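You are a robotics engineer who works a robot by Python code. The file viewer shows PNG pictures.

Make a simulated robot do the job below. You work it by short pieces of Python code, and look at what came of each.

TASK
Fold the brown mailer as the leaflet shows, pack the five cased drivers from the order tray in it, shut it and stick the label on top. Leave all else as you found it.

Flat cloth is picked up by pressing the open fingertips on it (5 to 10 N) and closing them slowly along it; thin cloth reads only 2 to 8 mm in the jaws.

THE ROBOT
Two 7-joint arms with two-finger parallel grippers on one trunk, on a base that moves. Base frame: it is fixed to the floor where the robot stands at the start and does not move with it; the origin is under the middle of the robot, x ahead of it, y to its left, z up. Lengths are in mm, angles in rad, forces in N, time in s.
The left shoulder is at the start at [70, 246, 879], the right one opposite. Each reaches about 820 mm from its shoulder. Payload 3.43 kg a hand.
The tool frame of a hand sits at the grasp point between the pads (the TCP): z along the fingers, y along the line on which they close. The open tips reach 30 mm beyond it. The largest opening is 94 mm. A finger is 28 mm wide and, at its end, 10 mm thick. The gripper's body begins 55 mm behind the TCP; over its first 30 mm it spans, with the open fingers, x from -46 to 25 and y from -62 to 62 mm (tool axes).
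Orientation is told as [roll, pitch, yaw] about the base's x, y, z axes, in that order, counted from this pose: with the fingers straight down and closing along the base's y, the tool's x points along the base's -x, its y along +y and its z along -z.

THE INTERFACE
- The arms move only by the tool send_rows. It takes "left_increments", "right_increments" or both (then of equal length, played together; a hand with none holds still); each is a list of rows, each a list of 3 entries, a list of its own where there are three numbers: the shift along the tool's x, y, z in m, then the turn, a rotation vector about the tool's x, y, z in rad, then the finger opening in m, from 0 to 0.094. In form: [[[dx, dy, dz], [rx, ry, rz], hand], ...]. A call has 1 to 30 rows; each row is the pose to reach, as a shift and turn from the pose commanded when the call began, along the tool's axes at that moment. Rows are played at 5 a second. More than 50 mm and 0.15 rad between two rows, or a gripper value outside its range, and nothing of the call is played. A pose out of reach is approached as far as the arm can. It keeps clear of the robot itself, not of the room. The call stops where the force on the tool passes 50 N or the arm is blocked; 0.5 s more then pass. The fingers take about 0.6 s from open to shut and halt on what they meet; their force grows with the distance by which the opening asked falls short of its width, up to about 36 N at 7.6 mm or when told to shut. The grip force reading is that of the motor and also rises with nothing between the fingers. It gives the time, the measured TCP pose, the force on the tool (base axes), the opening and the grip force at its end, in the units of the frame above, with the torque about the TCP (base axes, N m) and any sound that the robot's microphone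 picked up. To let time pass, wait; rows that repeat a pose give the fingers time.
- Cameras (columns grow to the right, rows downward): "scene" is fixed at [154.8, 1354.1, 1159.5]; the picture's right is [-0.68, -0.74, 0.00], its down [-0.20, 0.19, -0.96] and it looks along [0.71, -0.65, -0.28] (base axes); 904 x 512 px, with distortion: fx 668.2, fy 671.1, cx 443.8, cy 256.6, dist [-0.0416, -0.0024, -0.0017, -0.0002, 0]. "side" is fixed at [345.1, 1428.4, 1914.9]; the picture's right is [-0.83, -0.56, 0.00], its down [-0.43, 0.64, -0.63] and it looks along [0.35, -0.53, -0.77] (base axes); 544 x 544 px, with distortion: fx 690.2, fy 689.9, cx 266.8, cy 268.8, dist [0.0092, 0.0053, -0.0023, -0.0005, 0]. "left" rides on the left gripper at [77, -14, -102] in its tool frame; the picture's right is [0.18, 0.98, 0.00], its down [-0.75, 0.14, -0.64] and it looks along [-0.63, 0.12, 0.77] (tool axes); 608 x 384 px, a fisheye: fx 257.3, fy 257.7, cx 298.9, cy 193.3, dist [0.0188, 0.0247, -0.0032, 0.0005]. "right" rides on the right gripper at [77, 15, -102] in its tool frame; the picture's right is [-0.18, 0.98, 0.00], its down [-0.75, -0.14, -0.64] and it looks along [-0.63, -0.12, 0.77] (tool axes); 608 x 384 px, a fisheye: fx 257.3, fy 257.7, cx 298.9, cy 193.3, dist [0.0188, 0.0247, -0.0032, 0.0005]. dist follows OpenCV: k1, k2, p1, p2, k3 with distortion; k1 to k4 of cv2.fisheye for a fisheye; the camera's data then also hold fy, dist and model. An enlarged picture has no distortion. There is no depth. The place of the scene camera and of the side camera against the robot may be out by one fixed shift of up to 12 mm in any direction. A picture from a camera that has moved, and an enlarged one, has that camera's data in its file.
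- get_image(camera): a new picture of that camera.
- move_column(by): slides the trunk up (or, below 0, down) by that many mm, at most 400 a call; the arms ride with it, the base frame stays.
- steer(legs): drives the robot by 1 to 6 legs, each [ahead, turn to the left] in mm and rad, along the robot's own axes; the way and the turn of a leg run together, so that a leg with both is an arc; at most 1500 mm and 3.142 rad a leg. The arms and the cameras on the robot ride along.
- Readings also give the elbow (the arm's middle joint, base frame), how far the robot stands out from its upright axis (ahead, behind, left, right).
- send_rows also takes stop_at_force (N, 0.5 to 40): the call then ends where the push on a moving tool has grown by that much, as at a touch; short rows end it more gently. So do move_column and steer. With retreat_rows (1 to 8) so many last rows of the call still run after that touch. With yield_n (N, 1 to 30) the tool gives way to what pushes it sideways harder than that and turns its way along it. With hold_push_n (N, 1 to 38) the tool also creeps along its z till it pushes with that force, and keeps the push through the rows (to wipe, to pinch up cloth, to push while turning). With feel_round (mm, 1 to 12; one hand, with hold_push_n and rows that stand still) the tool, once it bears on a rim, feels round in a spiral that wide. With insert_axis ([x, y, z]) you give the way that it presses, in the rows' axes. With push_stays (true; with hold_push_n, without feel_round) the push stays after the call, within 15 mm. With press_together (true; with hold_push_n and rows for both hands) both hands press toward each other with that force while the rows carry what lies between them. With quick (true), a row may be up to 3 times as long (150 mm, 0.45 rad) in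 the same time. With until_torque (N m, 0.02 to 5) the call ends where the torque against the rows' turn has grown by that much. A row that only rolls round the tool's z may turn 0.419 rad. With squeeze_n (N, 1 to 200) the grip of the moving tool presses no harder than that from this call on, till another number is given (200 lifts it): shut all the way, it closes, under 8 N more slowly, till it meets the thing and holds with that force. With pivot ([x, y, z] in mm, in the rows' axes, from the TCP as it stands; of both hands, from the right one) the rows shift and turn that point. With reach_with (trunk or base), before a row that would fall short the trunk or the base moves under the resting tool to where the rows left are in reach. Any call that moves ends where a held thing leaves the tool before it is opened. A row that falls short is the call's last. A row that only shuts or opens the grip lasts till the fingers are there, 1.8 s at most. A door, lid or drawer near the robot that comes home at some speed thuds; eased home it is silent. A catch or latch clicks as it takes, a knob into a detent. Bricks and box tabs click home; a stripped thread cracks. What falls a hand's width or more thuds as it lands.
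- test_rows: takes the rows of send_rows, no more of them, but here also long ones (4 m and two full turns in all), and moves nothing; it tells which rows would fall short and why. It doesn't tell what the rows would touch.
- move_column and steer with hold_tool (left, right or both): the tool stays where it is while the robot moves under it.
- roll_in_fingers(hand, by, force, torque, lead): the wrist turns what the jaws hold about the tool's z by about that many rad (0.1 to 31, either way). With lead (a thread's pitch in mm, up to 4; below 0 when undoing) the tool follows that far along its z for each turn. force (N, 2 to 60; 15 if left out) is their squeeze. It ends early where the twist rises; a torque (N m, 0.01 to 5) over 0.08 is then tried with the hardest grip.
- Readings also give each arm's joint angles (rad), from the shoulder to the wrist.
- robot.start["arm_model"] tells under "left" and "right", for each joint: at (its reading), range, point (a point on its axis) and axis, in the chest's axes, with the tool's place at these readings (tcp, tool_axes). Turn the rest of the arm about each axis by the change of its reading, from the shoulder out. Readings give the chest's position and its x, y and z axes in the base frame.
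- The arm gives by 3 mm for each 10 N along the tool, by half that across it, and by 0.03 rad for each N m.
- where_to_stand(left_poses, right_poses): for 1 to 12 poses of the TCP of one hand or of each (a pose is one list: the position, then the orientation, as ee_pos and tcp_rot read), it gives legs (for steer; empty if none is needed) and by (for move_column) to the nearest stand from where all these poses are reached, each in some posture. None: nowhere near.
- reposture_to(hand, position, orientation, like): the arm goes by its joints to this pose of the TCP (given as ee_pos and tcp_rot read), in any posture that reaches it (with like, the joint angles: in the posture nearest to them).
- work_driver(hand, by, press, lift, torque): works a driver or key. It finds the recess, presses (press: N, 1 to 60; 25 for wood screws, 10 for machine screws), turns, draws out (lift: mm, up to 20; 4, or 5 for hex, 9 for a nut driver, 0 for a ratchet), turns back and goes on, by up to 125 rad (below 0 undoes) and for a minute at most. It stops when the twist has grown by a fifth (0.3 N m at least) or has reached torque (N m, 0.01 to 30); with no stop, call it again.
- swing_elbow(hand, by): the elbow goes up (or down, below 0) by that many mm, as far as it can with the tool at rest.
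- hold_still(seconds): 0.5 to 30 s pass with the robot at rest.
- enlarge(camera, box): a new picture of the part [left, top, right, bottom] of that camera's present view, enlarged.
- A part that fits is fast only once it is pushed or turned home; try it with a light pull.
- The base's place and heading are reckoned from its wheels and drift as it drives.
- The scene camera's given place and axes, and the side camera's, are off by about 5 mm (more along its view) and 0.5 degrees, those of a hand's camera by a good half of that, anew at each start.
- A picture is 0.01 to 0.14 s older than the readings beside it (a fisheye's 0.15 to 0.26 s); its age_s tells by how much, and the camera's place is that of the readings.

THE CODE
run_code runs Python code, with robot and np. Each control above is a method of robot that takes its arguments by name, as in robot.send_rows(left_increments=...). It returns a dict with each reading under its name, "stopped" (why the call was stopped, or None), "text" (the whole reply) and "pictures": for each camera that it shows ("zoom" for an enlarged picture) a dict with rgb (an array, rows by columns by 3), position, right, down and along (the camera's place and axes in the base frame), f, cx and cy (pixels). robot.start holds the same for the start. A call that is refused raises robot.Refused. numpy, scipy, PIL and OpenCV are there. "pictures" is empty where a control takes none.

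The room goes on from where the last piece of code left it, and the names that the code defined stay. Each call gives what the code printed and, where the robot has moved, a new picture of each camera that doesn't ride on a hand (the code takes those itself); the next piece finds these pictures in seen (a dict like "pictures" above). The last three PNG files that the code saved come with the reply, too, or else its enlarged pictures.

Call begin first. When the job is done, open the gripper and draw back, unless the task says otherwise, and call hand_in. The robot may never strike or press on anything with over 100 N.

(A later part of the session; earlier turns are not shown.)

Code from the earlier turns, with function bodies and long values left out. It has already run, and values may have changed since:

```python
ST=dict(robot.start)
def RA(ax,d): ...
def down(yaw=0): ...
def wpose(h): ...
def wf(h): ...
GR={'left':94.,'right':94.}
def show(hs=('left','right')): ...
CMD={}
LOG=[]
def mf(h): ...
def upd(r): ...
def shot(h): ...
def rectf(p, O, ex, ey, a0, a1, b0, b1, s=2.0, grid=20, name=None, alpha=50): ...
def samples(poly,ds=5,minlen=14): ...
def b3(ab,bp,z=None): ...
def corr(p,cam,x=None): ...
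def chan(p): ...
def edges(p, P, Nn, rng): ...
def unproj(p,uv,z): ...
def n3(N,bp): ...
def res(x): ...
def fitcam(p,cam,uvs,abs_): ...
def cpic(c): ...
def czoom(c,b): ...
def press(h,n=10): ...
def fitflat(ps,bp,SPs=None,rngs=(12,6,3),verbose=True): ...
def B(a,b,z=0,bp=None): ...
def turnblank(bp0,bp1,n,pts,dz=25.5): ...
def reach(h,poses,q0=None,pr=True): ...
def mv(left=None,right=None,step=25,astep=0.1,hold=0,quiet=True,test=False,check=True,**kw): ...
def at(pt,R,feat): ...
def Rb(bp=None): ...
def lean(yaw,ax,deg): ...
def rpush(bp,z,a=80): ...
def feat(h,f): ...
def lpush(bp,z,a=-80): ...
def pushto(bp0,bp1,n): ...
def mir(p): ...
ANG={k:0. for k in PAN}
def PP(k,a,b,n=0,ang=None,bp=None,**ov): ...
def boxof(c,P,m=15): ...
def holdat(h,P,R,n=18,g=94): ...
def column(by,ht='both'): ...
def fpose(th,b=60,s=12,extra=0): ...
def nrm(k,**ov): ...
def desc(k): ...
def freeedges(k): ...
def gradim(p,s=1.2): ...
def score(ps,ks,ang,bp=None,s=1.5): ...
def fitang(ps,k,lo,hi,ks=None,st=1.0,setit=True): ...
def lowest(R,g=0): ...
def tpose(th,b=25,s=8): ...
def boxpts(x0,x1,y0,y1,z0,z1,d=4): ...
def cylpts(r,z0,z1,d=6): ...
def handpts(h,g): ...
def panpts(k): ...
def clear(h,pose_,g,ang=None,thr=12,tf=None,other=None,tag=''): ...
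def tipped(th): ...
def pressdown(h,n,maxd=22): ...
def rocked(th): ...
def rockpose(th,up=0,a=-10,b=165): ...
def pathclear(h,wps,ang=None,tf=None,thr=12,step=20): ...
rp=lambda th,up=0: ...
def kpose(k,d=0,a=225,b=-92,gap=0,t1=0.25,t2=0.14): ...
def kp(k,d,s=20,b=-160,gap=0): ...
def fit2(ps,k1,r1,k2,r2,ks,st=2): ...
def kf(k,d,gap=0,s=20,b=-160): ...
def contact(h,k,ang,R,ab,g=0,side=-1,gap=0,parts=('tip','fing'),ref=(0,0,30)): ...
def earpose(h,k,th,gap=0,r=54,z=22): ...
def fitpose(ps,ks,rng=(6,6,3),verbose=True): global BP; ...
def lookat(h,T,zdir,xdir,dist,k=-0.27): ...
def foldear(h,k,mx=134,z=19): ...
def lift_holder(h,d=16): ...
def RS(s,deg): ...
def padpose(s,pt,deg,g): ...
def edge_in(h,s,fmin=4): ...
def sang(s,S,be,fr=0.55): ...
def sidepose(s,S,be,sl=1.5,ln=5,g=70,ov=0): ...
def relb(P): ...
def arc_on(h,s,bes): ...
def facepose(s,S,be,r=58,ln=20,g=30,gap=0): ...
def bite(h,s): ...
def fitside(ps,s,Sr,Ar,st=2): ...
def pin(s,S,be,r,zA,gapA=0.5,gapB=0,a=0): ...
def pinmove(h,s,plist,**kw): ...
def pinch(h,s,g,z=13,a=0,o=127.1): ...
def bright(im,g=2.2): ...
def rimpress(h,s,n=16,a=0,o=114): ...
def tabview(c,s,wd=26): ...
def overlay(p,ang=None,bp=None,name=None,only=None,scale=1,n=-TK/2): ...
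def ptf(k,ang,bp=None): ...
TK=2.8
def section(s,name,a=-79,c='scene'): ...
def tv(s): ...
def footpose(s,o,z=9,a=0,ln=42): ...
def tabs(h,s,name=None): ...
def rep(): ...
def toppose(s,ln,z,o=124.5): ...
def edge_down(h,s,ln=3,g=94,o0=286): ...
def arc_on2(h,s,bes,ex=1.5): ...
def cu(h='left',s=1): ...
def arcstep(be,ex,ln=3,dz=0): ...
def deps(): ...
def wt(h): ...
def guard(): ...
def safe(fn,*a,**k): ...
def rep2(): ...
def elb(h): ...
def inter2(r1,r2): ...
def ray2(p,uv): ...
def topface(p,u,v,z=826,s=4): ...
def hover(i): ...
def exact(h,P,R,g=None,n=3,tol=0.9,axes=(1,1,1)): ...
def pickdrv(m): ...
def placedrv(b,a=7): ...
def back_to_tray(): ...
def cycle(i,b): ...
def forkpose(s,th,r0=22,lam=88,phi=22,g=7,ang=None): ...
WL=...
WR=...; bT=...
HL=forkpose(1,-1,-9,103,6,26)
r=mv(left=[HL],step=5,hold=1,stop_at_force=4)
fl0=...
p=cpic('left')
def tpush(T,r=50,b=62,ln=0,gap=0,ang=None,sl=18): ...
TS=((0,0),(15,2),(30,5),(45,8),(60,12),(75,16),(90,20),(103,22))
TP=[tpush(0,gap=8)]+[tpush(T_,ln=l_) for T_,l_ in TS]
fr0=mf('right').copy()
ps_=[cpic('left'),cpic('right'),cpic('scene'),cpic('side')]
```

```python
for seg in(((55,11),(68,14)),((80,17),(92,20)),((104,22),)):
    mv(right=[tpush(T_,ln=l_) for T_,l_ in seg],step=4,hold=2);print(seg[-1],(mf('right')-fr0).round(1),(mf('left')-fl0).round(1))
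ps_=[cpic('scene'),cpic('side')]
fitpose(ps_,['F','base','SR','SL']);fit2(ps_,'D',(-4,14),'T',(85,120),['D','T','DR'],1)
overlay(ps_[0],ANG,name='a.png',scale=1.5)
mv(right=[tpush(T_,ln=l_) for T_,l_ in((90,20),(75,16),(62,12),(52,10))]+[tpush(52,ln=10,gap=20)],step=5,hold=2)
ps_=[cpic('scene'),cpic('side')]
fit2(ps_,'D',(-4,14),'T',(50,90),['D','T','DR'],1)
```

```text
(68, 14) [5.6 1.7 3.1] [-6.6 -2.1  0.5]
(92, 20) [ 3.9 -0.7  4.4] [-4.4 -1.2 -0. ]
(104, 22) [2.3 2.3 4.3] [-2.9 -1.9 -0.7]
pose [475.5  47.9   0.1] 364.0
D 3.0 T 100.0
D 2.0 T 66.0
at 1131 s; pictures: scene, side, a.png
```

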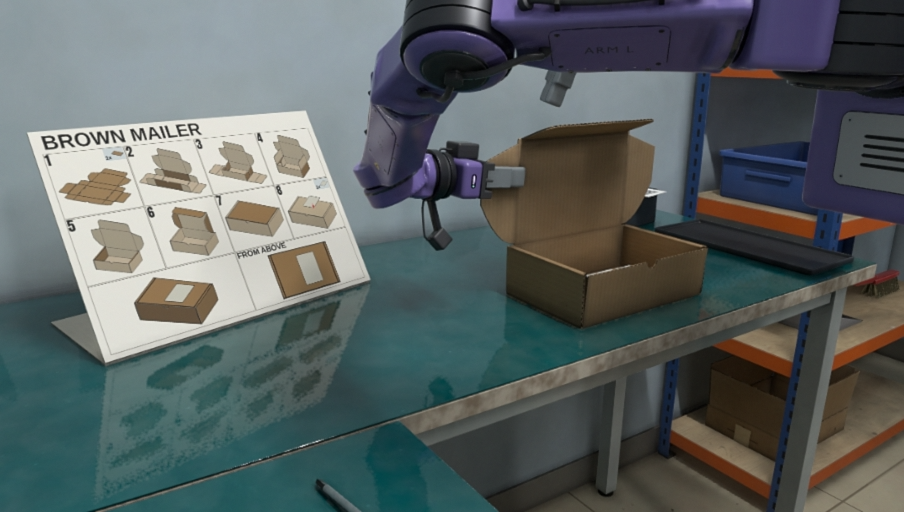

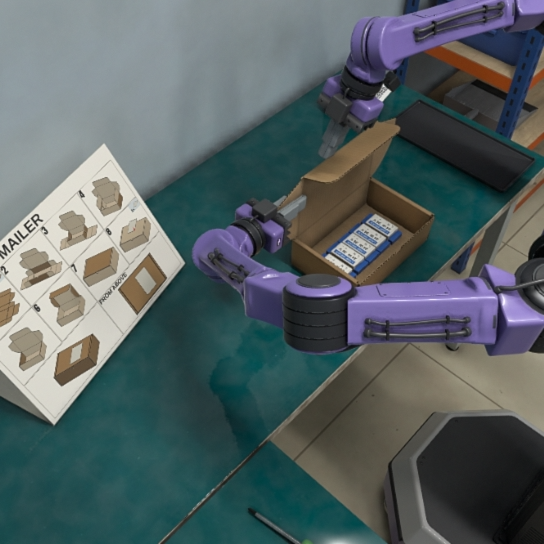

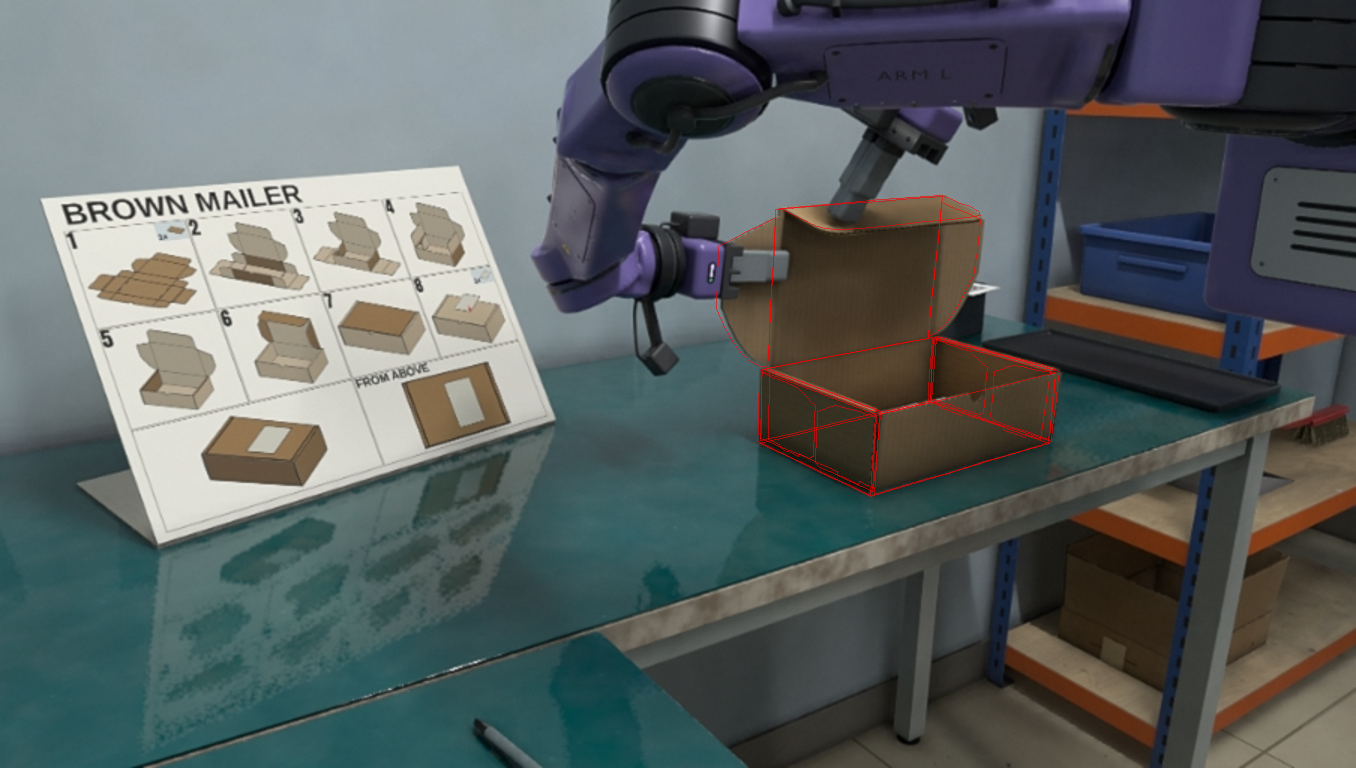

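```python
WR=[(B(10,0,350),Rb()@down(90),0),(np.array([450.,-170,1130]),down(90),26),(np.array([510.,-260,1040]),Rb()@RA([1,0,0],40)@down(90),26),forkpose(-1,0,100,118,22,26)]
mv(right=WR,test=True);pathclear('right',WR)
mv(right=WR,step=22,astep=0.1,hold=2);print(elb('right'))
safe(mv,left=[(*CMD['left'],26)],hold=3);GR['left']=26
mv(left=[forkpose(1,0,22,100,8,26),forkpose(1,0,22,88,22,26)],step=6,astep=0.06,hold=3)
ps_=[cpic('left'),cpic('right'),cpic('scene'),cpic('side')]
fitpose(ps_,['F','base','K','SR','SL']);fitang(ps_,'D',-6,10,['D','T','DL','DR'],0.5);fitang(ps_,'DL',-10,10);fitang(ps_,'DR',-10,10)
overlay(ps_[0],ANG,name='a.png',scale=2);overlay(ps_[1],ANG,name='b.png',scale=2)
```

```text
every row is in reach
pathclear done
[ 251. -473. 1168.]
pose [475.3  47.8  -0.4] 685.5
D = 2.5 score 513.8 median 297.2
DL = 2.0 score 82.7 median 65.1
DR = 0.0 score 99.2 median 78.2
at 1141 s; pictures: scene, side, a.png, b.png
```

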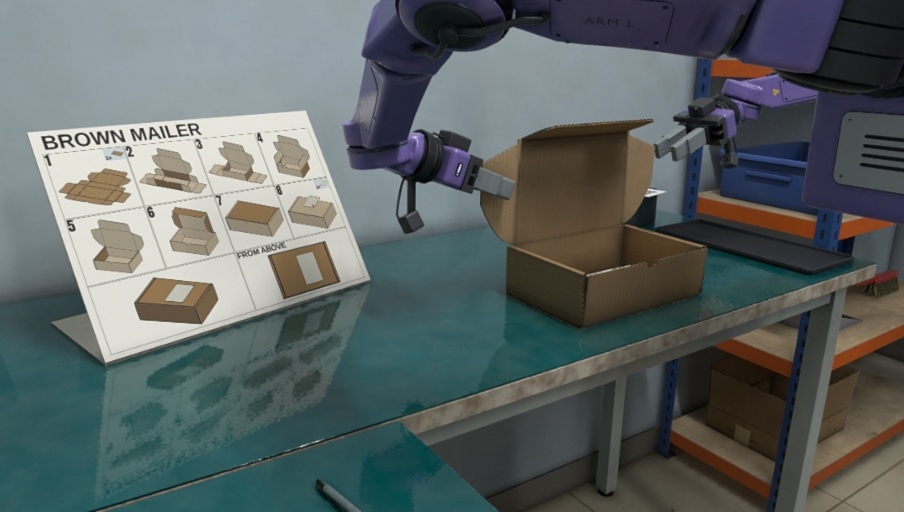

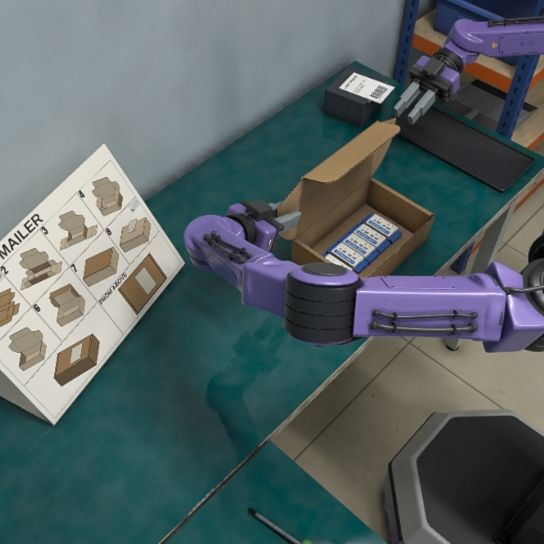

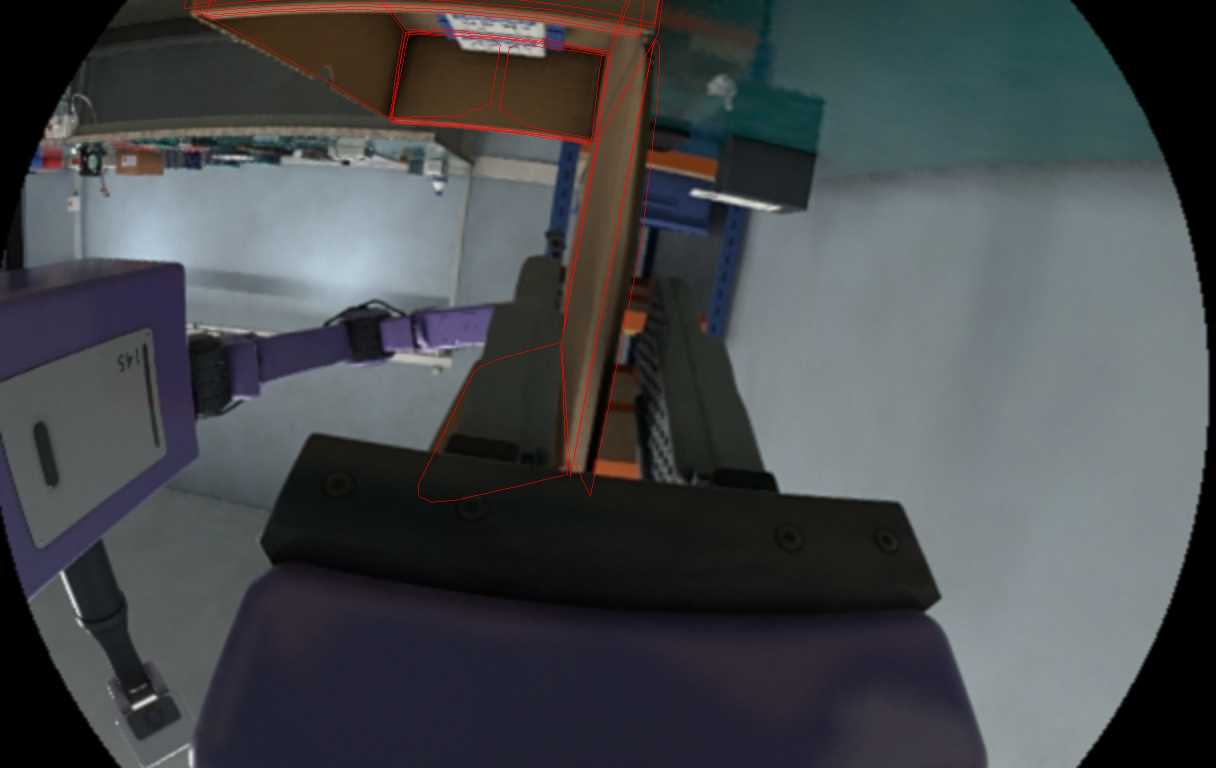

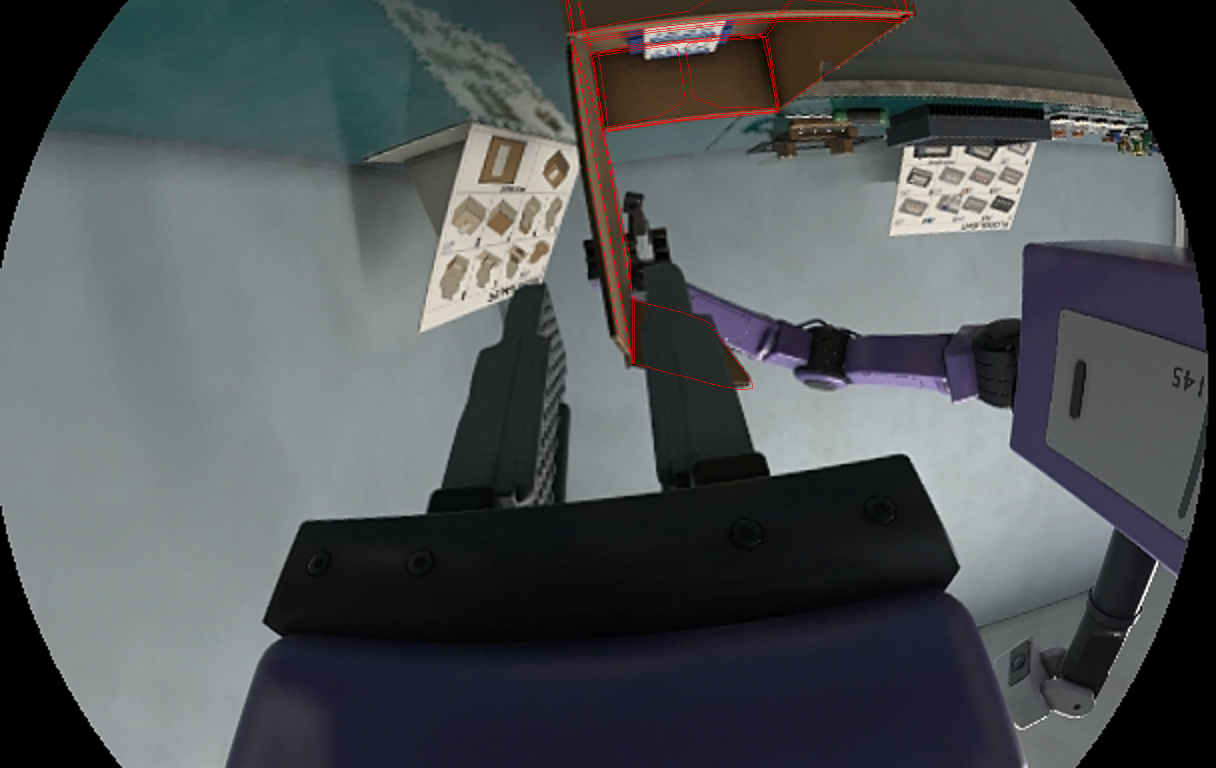

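```python
r=mv(right=[forkpose(-1,0,22,88,22,26)],step=5,hold=1,stop_at_force=4);print(r['stopped'])
THS=[0,10,20,30,40,50,60,70,80,90,97,102]
mv(left=[forkpose(1,t_,g=7.5) for t_ in THS],right=[forkpose(-1,t_,g=7.5) for t_ in THS],test=True)
for t_ in (30,60,80,90,97,102):
    an=dict(ANG,DL=t_,DR=t_)
    clear('left',forkpose(1,t_),7.5,ang=an,thr=14,other=('right',forkpose(-1,t_)[:2],7.5),tag=str(t_))
    clear('right',forkpose(-1,t_),7.5,ang=an,thr=14,tag=str(t_))
show()
```

```text
None
every row is in reach
30 left tip-DL 2, fing-DL 2, hands 245
30 right tip-DR 2, fing-DR 2
60 left tip-DL 2, fing-DL 2, hands 214
60 right tip-DR 2, fing-DR 2
80 left tip-DL 2, fing-DL 2, hands 140
80 right tip-DR 2, fing-DR 2
90 left tip-DL 2, fing-DL 2, hands 106
90 right tip-DR 2, fing-DR 2
97 left tip-D 14, tip-DL 2, fing-DL 2, hands 60
97 right tip-D 14, tip-DR 2, fing-DR 2
102 left tip-D 12, tip-DL 2, fing-DL 2, hands 13
102 right tip-D 12, tip-DR 2, fing-DR 2
L P [556.5 212.5 979.3] z [ 0.01 -0.93 -0.38] x [ 0.01  0.38 -0.93] F [-0.4 -0.8  0.7] T [0.01 0.   0.02] w 26.2 q [ 1.8   0.88  0.79  1.35  0.49 -1.29 -1.66]
R P [ 553.  -117.5  974.4] z [ 0.01  0.93 -0.38] x [ 0.02 -0.38 -0.93] F [-0.3  0.7  0.3] T [ 0.   -0.02  0.01] w 25.8 q [ 1.4   0.87  1.41  1.46 -0.06 -1.06 -1.4 ]
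at 1145 s; pictures: scene, side
```

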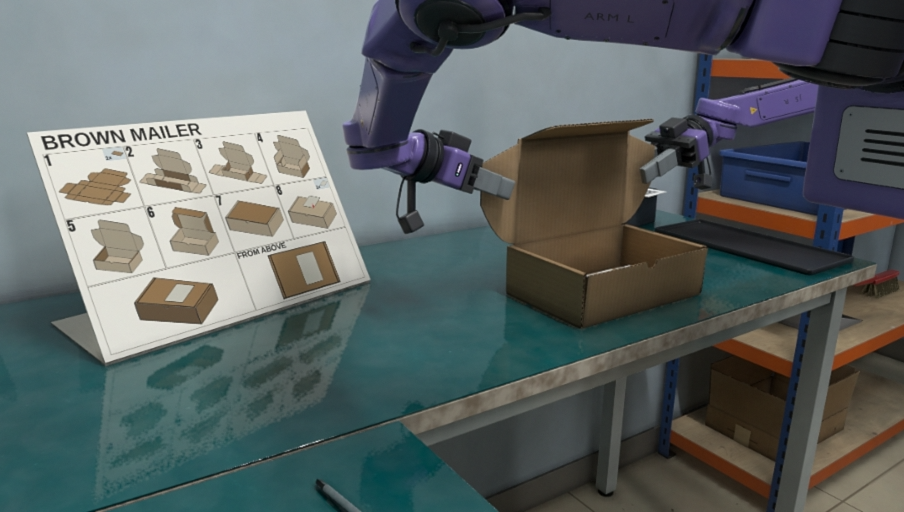

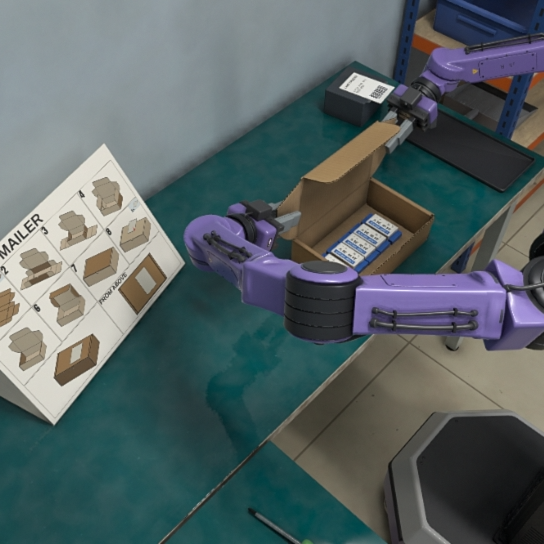

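```python
def forks(pairs,**kw):
    r=mv(left=[forkpose(1,a_,g=7.5) for a_,b_ in pairs],right=[forkpose(-1,b_,g=7.5) for a_,b_ in pairs],step=6,astep=0.06,hold=2,**kw)
    print(pairs[-1],'L',mf('left').round(1),wt('left').round(2),ST['left_width'],'R',mf('right').round(1),wt('right').round(2),ST['right_width']);return r
forks([(0,0)]);forks([(0,0)])
forks([(t_,t_) for t_ in(10,20,30)])
forks([(t_,t_) for t_ in(40,50,60)])
ps_=[cpic('scene'),cpic('side')];fitang(ps_,'DL',40,70);fitang(ps_,'DR',40,70);show()
```

```text
(0, 0) L [-0.1  1.   1.7] [-0.01 -0.03  0.  ] 7.4 R [ 1.  -0.3 -0.5] [-0.09 -0.1  -0.03] 6.7
(0, 0) L [0.3 0.7 2.4] [ 0.   -0.02  0.01] 7.3 R [-0.1 -0.2 -0.7] [-0.02 -0.06  0.  ] 7.6
(30, 30) L [0.2 1.  0.2] [ 0.12 -0.02 -0.12] 8.0 R [ 0.5 -2.2 -0.1] [ 0.   -0.02  0.12] 8.4
>> stopped in row 6 (right hand): the held thing left the tool; the commanded pose is now the measured one
Traceback (most recent call last):
  File "code156", line 6, in <module>
    forks([(t_,t_) for t_ in(40,50,60)])
    ~~~~~^^^^^^^^^^^^^^^^^^^^^^^^^^^^^^^
  File "code156", line 2, in forks
    r=mv(left=[forkpose(1,a_,g=7.5) for a_,b_ in pairs],right=[forkpose(-1,b_,g=7.5) for a_,b_ in pairs],step=6,astep=0.06,hold=2,**kw)
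  File "code25", line 37, in mv
    if 'stop_at_force' not in kw and 'until_torque' not in kw: raise RuntimeError('stopped')
                                                               ^^^^^^^^^^^^^^^^^^^^^^^^^^^^^
RuntimeError: stopped
at 1151 s; pictures: scene, side
```

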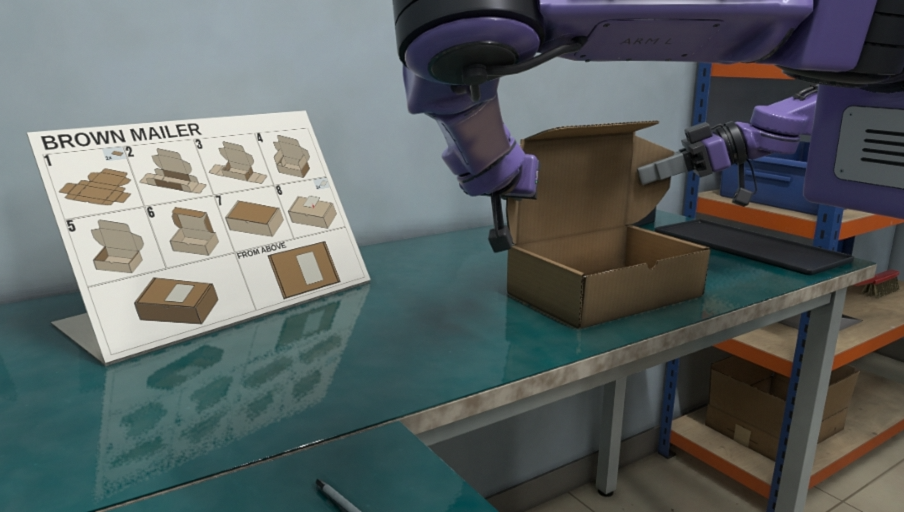

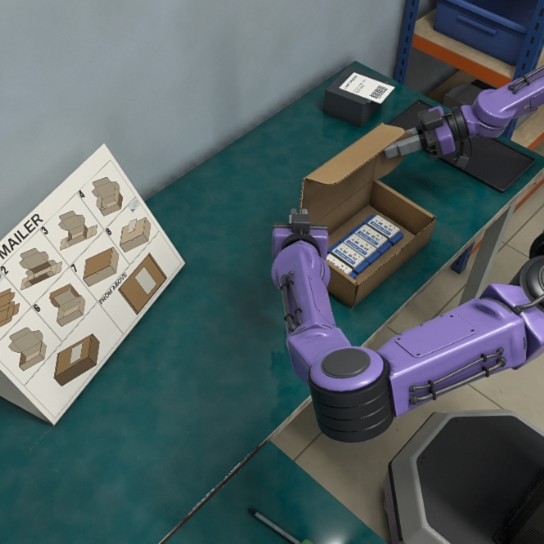

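```python
show()
def toolth(h,s):
    z=Rb().T@wpose(h)[1][:,2];return np.degrees(np.arctan2(z[0],-s*z[1]))
print(toolth('left',1),toolth('right',-1))
ps_=[cpic('left'),cpic('right'),cpic('scene'),cpic('side')]
fitpose(ps_,['F','base','K','SR','SL']);fitang(ps_,'D',-6,10,['D','T'],0.5);fitang(ps_,'DL',25,60);fitang(ps_,'DR',25,60)
for h_,s_,k_ in(('left',1,'DL'),('right',-1,'DR')):
    Rk,t_=ptf(k_,ANG);print(h_,(Rk.T@(feat(h_,[0,0,30])-t_)-[157,s_*115,0]).round(1))
overlay(ps_[0],ANG,name='a.png',scale=2);overlay(ps_[1],ANG,name='b.png',scale=2)
```

```text
L P [523.1 197.2 975.9] z [ 0.63 -0.69 -0.36] x [-0.23  0.28 -0.93] F [0.  0.4 0.9] T [ 0.02 -0.09 -0.12] w 8.1 q [ 1.68  1.32  1.01  2.06  0.5  -0.08 -2.27]
R P [ 520.5 -103.7  975.1] z [ 0.63  0.69 -0.36] x [-0.23 -0.28 -0.93] F [ 0.2 -0.6  2.1] T [ 0.01 -0.01  0.05] w 8.2 q [ 1.61  1.07  1.07  2.1  -0.41  0.26 -1.46]
42.54068426707916 42.045655704621325
pose [470.9  49.6  -1.3] 558.6
D = 2.5 score 260.3 median 141.9
DL = 34.0 score 61.8 median 53.2
DR = 37.0 score 65.5 median 57.2
left [87.6 18.2  2.8]
right [ 86.7 -18.3  -2.4]
at 1151 s; pictures: a.png, b.png
```

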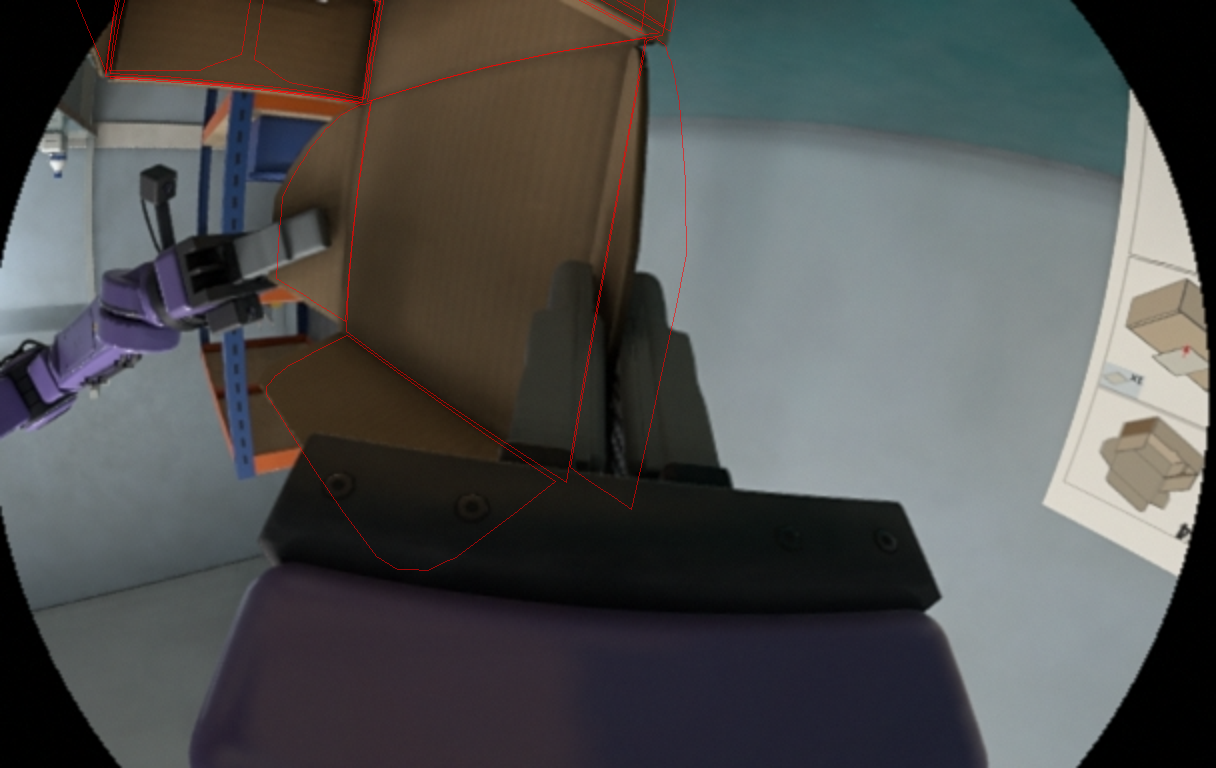

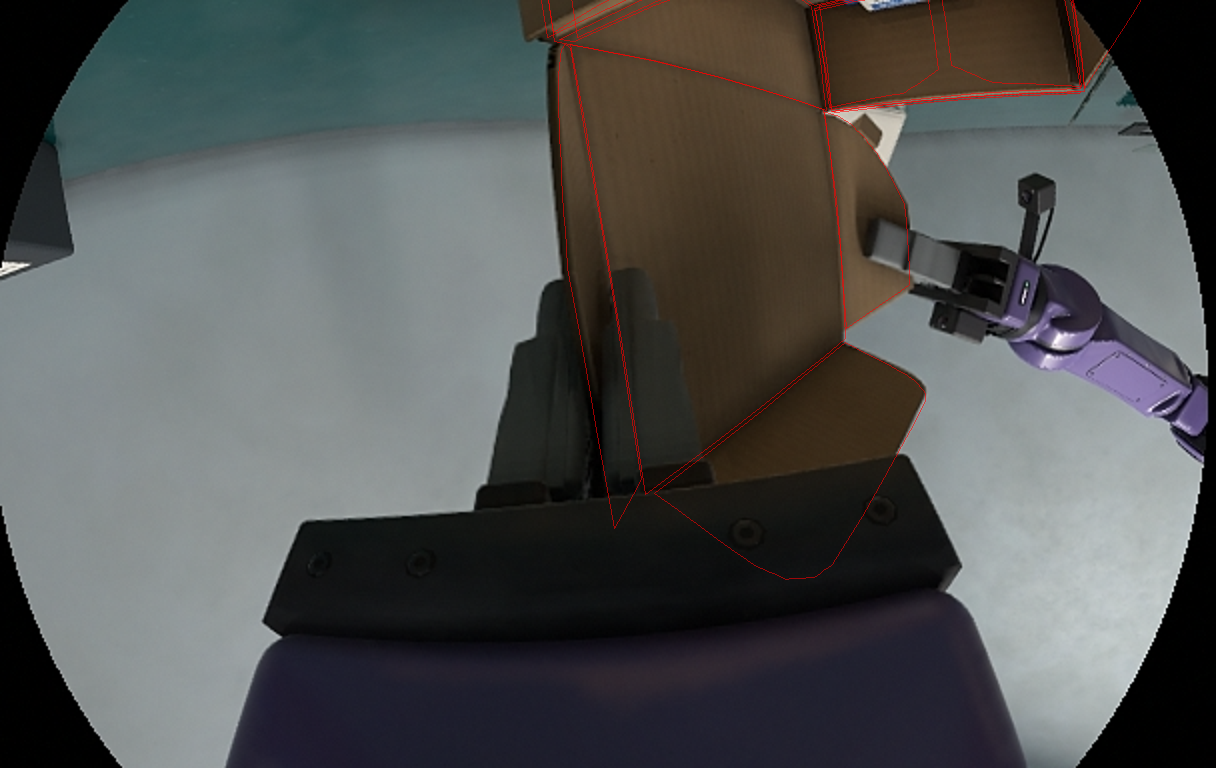

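```python
def forks(pairs,r0=19.5):
    for a_,b_ in pairs:
        for k_ in range(3):
            try:
                mv(left=[forkpose(1,a_,r0,g=7.5)],right=[forkpose(-1,b_,r0,g=7.5)],step=6,astep=0.06,hold=1);break
            except RuntimeError as e:
                if 'left the tool' not in LOG[-1]: raise
        print((a_,b_),'L',wf('left').round(1),wt('left').round(2),ST['left_width'],'R',wf('right').round(1),wt('right').round(2),ST['right_width'])
        if max(np.linalg.norm(wf('left')),np.linalg.norm(wf('right')))>14: raise RuntimeError('force')
forks([(t_,t_) for t_ in(45,55,65,75,85)])
ps_=[cpic('left'),cpic('right'),cpic('scene'),cpic('side')]
fitpose(ps_,['F','base','K','SR','SL']);fitang(ps_,'D',-6,10,['D','T'],0.5);fitang(ps_,'DL',65,95);fitang(ps_,'DR',65,95)
for h_,s_,k_ in(('left',1,'DL'),('right',-1,'DR')):
    Rk,t_=ptf(k_,ANG);print(h_,toolth(h_,s_),(Rk.T@(feat(h_,[0,0,30])-t_)-[157,s_*115,0]).round(1))
overlay(ps_[0],ANG,name='a.png',scale=2);overlay(ps_[1],ANG,name='b.png',scale=2);show()
```

```text
(45, 45) L [-1.3 -0.6 -0.3] [-0.01 -0.01 -0.12] 8.4 R [ 0.4 -0.7 -1.1] [-0.03  0.02  0.02] 8.2
(55, 55) L [-1.4  1.3  0.4] [ 0.05  0.02 -0.12] 8.4 R [ 2.1 -1.2  0.9] [ 0.   -0.01  0.01] 7.7
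(65, 65) L [-0.7  0.2 -0.4] [-0.01 -0.02 -0.08] 8.0 R [ 0.4 -1.2 -0.1] [-0.02  0.01  0.03] 7.7
(75, 75) L [-1.   0.  -0.2] [-0.01 -0.02 -0.08] 8.1 R [ 1.  -1.3  0.5] [0.02 0.02 0.05] 7.7
(85, 85) L [-0.5  0.4 -0.2] [ 0.01 -0.03 -0.1 ] 8.1 R [-0.8 -1.8  0.5] [-0.   -0.05  0.06] 7.7
pose [476.7  48.8  -2.1] 392.0
D = 4.0 score 289.8 median 159.5
DL = 93.0 score 56.5 median 45.0
DR = 83.0 score 39.1 median 31.4
left 85.1199690523665 [90.6 23.2 -6.2]
right 83.78157039492632 [ 88.4 -22.2   1.2]
L P [507.7 170.1 977.6] z [ 0.93 -0.11 -0.35] x [-0.35  0.05 -0.94] F [-0.5  0.4 -0.2] T [ 0.01 -0.03 -0.1 ] w 8.1 q [ 0.69  1.09  1.95  2.33 -0.53  1.26 -2.07]
R P [500.5 -71.7 975.5] z [ 0.93  0.07 -0.35] x [-0.35 -0.03 -0.94] F [-0.8 -1.8  0.5] T [-0.   -0.05  0.06] w 7.7 q [ 1.56  0.62  1.09  2.21 -0.51  1.74 -1.75]
at 1158 s; pictures: scene, side, a.png, b.png
```

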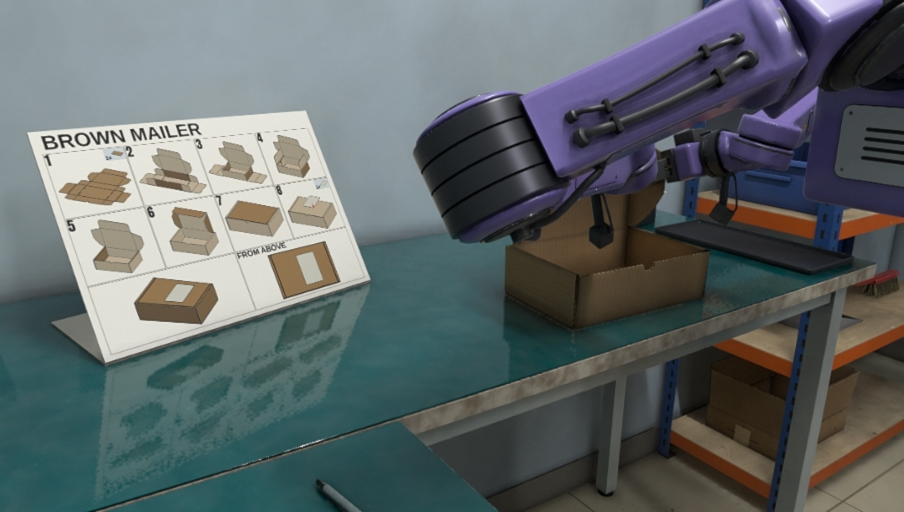

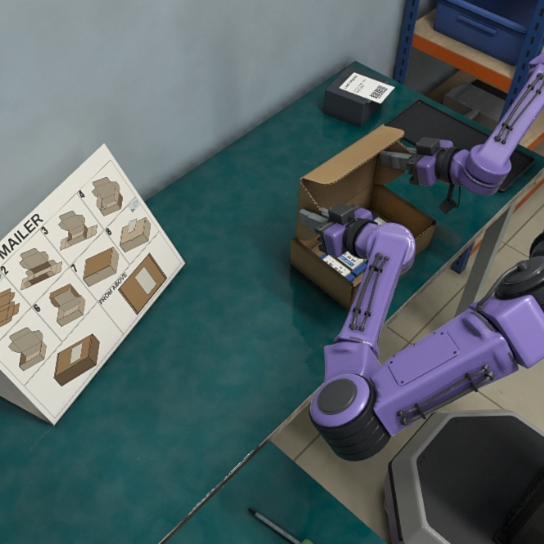

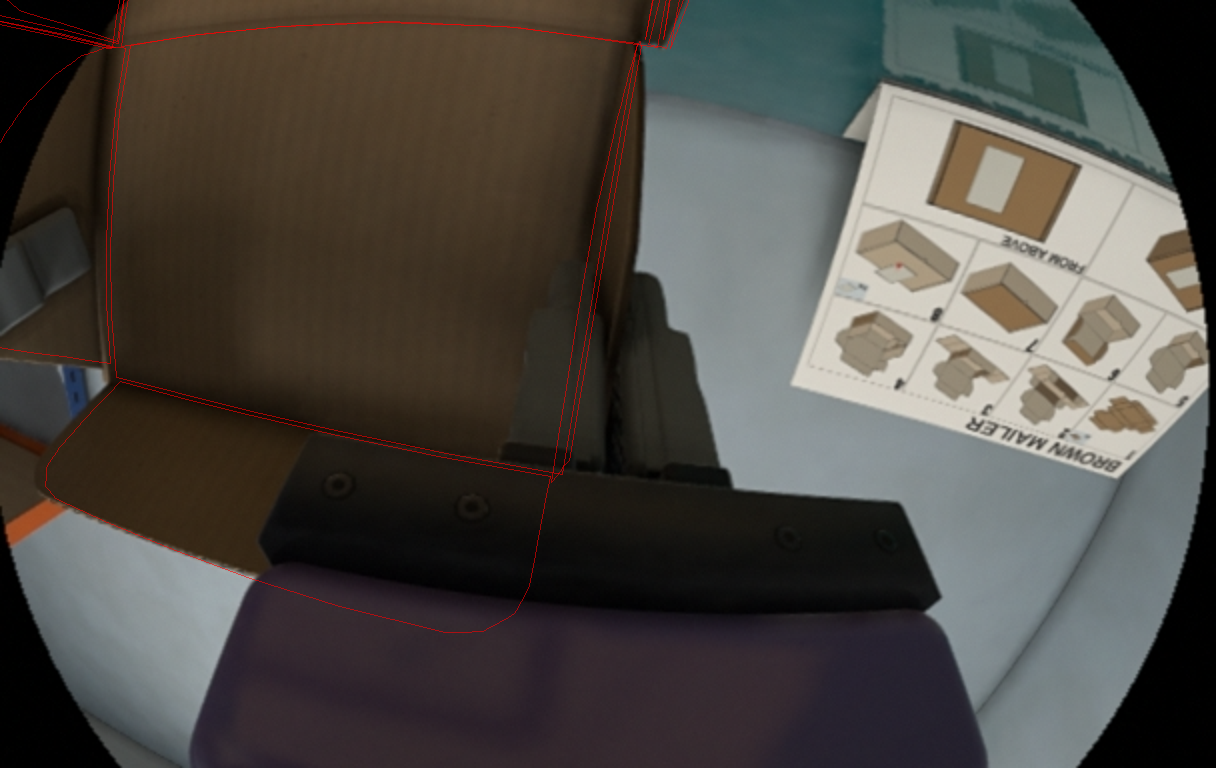

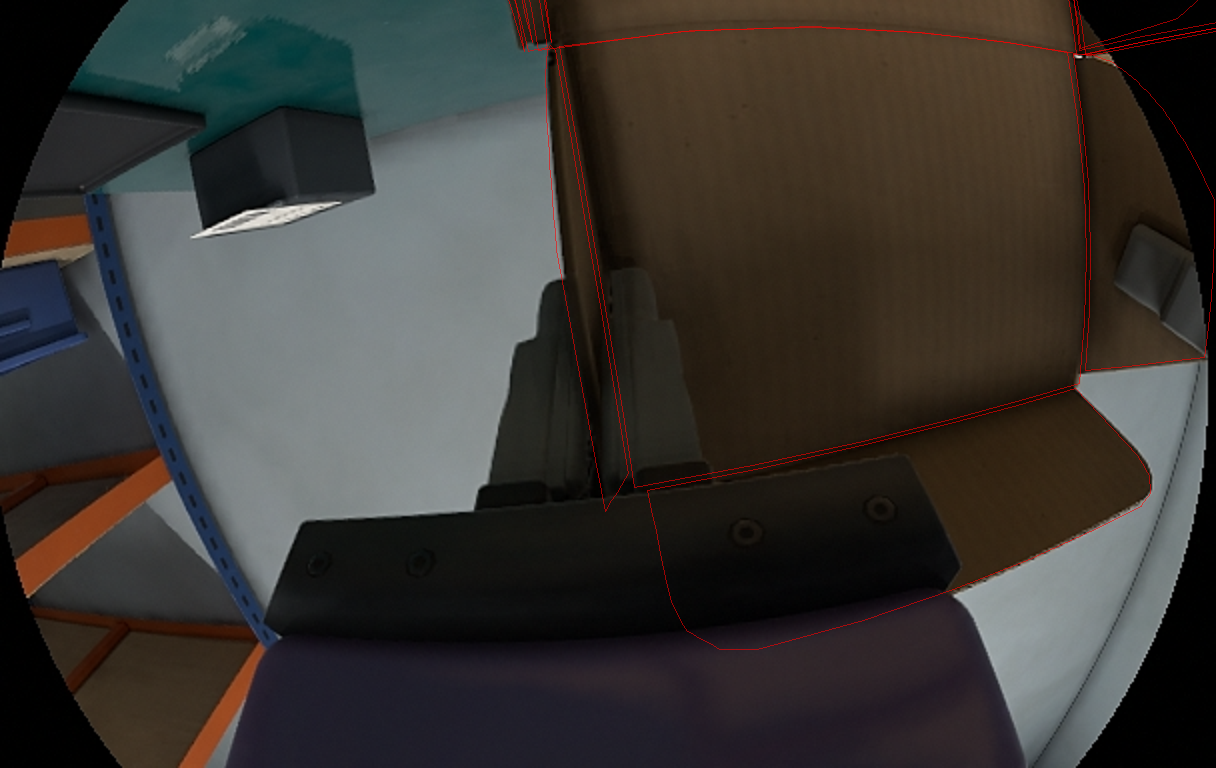

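```python
print(elb('left'),elb('right'))
for h_,s_ in(('left',1),('right',-1)): print((forkpose(s_,85,22.5)[0]-CMD[h_][0]).round(1))
seq=[(85,84),(92,80),(100,76),(108,74),(96,80),(80,92),(76,100),(74,108),(72,96),(70,82),(68,68)]
mv(left=[forkpose(1,a_,22.5,g=7.5) for a_,b_ in seq],right=[forkpose(-1,b_,22.5,g=7.5) for a_,b_ in seq],test=True)
for a_,b_ in((108,74),(74,108)):
    an=dict(ANG,DL=a_,DR=b_)
    clear('left',forkpose(1,a_,22.5),7.5,ang=an,thr=14,other=('right',forkpose(-1,b_,22.5)[:2],7.5));clear('right',forkpose(-1,b_,22.5),7.5,ang=an,thr=14)
```

```text
[ 180.  490. 1077.] [ 320. -392. 1174.]
[ 1.8 -0.8 -1.5]
[-1.3 -1.2 -1.5]
every row is in reach
 left tip-D 11, tip-DL 2, fing-DL 2, hands 92
 right tip-DR 2, fing-DR 2
 left tip-DL 2, fing-DL 2, hands 92
 right tip-D 11, tip-DR 2, fing-DR 2
at 1158 s; pictures: scene, side
```

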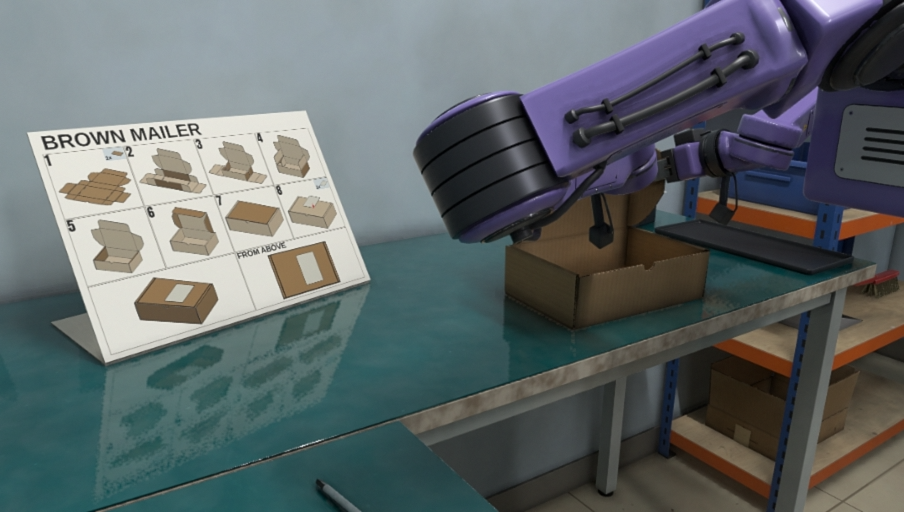

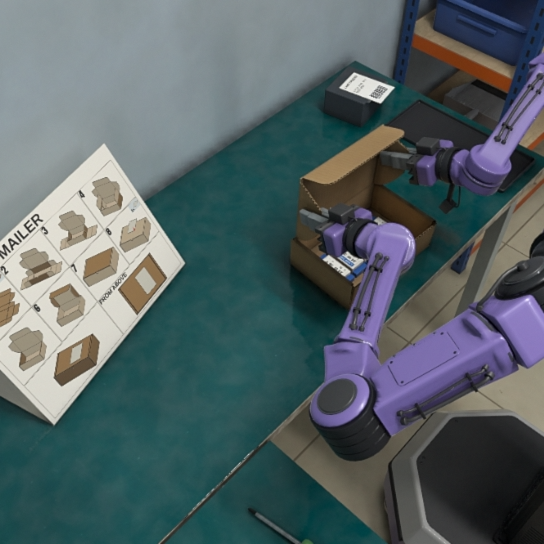

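```python
forks([(85,84),(92,80),(99,77),(104,76),(94,82),(82,92),(77,99),(76,105),(72,94),(68,80),(64,64)],22.5)
safe(mv,left=[forkpose(1,64,22.5,g=24)],right=[forkpose(-1,64,22.5,g=24)],hold=3);GR['left']=GR['right']=24
print(wf('left').round(1),wf('right').round(1))
mv(left=[forkpose(1,64,95,117,g=24)],right=[forkpose(-1,64,95,117,g=24)],step=8,hold=3)
ps_=[cpic('left'),cpic('right'),cpic('scene'),cpic('side')]
ANG.update(D=2.5,DL=64,DR=64)
fitpose(ps_,['F','base','K','SR','SL']);fitang(ps_,'D',-6,12,['D','T'],0.5);fitang(ps_,'DL',45,85);fitang(ps_,'DR',45,85);fitang(ps_,'T',55,80)
overlay(ps_[0],ANG,name='a.png',scale=2);overlay(ps_[1],ANG,name='b.png',scale=2);show()
```

```text
(85, 84) L [-1.3 -0.2  2.3] [-0.02 -0.02 -0.08] 8.0 R [-0.9 -1.   1.5] [-0.    0.02  0.03] 7.8
(92, 80) L [-2.4  0.6  2.7] [-0.    0.06 -0.09] 8.1 R [-1.1  0.2  3.6] [0.02 0.03 0.07] 7.8
(99, 77) L [-2.8 -1.5  2.1] [-0.    0.01 -0.12] 8.1 R [-0.4  1.4  2.2] [ 0.   -0.02  0.12] 7.9
(104, 76) L [-1.3 -0.6  0. ] [ 0.03 -0.   -0.08] 8.1 R [0.1 0.6 1.9] [0.02 0.02 0.06] 7.7
(94, 82) L [-0.6  0.9  3. ] [ 0.04  0.03 -0.09] 7.9 R [-1.5  0.5  0.4] [-0.    0.02  0.06] 7.8
>> stopped in row 5 (right hand): the held thing left the tool; the commanded pose is now the measured one
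(82, 92) L [1.5 0.2 1.4] [-0.07  0.03 -0.01] 7.6 R [-0.   0.2 -2.6] [-0.05 -0.05  0.06] 8.1
(77, 99) L [-1.1  0.2  1.9] [-0.01  0.01 -0.01] 7.5 R [-0.1 -0.8 -1.2] [0.01 0.   0.03] 7.8
(76, 105) L [-0.7 -0.2  0.3] [ 0.    0.03 -0.01] 7.4 R [ 0.6 -1.8 -0.2] [-0.02  0.05 -0.03] 7.8
(72, 94) L [-0.4  0.1  2.7] [-0.01  0.06 -0.03] 7.5 R [-0.3  0.2  0.1] [-0.03 -0.04  0.01] 7.7
(68, 80) L [0.3 1.5 1.3] [ 0.   -0.01  0.04] 7.4 R [1.  0.1 0.6] [ 0.02 -0.01  0.04] 8.3
(64, 64) L [ 1.  -0.7 -1. ] [-0.01 -0.   -0.05] 7.5 R [1.1 2.  0.5] [-0.02  0.04  0.06] 8.0
[0.1 0.3 0.1] [ 0.  -0.2 -0.3]
Traceback (most recent call last):
  File "code160", line 4, in <module>
    mv(left=[forkpose(1,64,95,117,g=24)],right=[forkpose(-1,64,95,117,g=24)],step=8,hold=3)
    ~~^^^^^^^^^^^^^^^^^^^^^^^^^^^^^^^^^^^^^^^^^^^^^^^^^^^^^^^^^^^^^^^^^^^^^^^^^^^^^^^^^^^^^
  File "code25", line 22, in mv
    if 'short by' in r['text'] or 'fall short' in r['text'] and 'no row' not in r['text'].lower(): raise RuntimeError('TEST: '+r['text'])
                                                                                                   ^^^^^^^^^^^^^^^^^^^^^^^^^^^^^^^^^^^^^^
RuntimeError: TEST: right hand would fall short: row 9, 10, 11, 12, 13 (row 9: joint 4 at its end (1 is at the shoulder); short by 4.0 mm and 0.0 rad; the last pose is in reach with the trunk moved by 50.0 mm; with reach_with the robot looks for a place from which the rows are in reach)
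at 1175 s; pictures: scene, side
```

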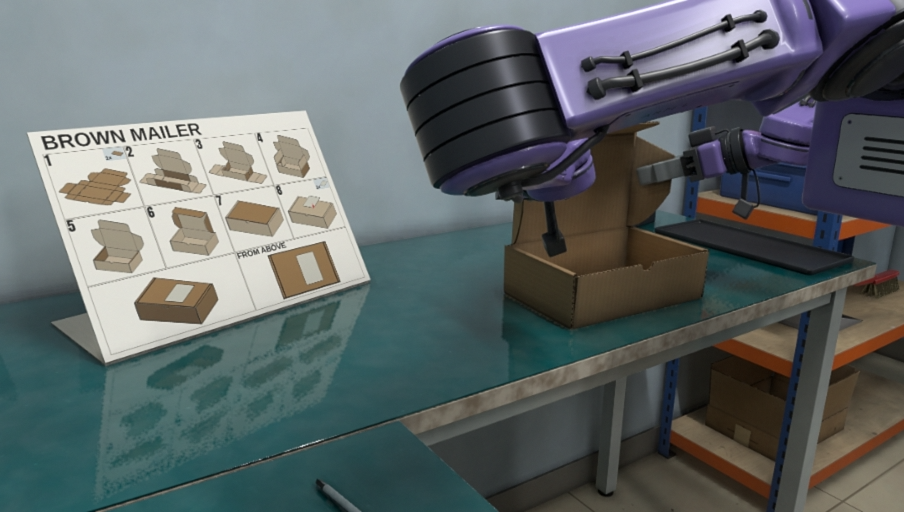

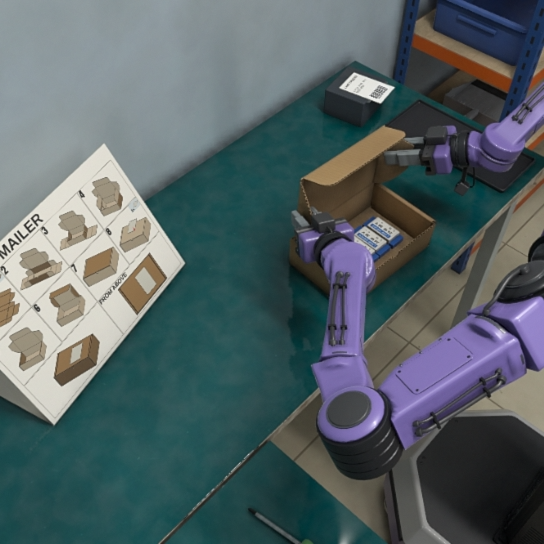

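```python
def forkout(s,th,r,lam,tho,g=24,phi=22):
    k='DL' if s>0 else 'DR';R=forkpose(s,tho,phi=phi)[1]
    return (at(PP(k,157+lam,s*(115+r),0,dict(ANG,**{k:th})),R,[0,0,30]),R,g)
sq=[(42,94,60),(60,98,52),(82,104,42),(92,110,25)]
WL=[forkout(1,64,*q_) for q_ in sq];WR=[forkout(-1,64,*q_) for q_ in sq]
mv(left=WL,right=WR,step=8,astep=0.07,hold=3)
ps_=[cpic('left'),cpic('right'),cpic('scene'),cpic('side')]
ANG.update(D=2.5,DL=64,DR=64)
fitpose(ps_,['F','base','K','SR','SL']);fitang(ps_,'D',-6,12,['D','T'],0.5);fitang(ps_,'DL',45,85);fitang(ps_,'DR',45,85);fitang(ps_,'T',55,80)
overlay(ps_[0],ANG,name='a.png',scale=2);overlay(ps_[1],ANG,name='b.png',scale=2);show()
```

```text
pose [470.7  55.2  -3.7] 625.9
D = 3.5 score 288.6 median 150.4
DL = 55.0 score 63.5 median 52.6
DR = 63.0 score 95.3 median 69.8
T = 68.0 score 133.0 median 76.1
L P [465.9 230.5 993.7] z [ 0.38 -0.85 -0.35] x [-0.1   0.34 -0.93] F [-0.2  0.3  0.5] T [ 0.   -0.03  0.  ] w 23.8 q [ 0.98  1.53  1.8   2.05 -0.22 -0.66 -1.46]
R P [ 451.2 -132.1  994.9] z [ 0.44  0.83 -0.35] x [-0.12 -0.33 -0.94] F [-0.6  0.2 -0.4] T [ 0.    0.03 -0.01] w 24.3 q [ 1.69  1.35  1.03  2.25 -0.33 -0.16 -1.51]
at 1179 s; pictures: scene, side, a.png, b.png
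```

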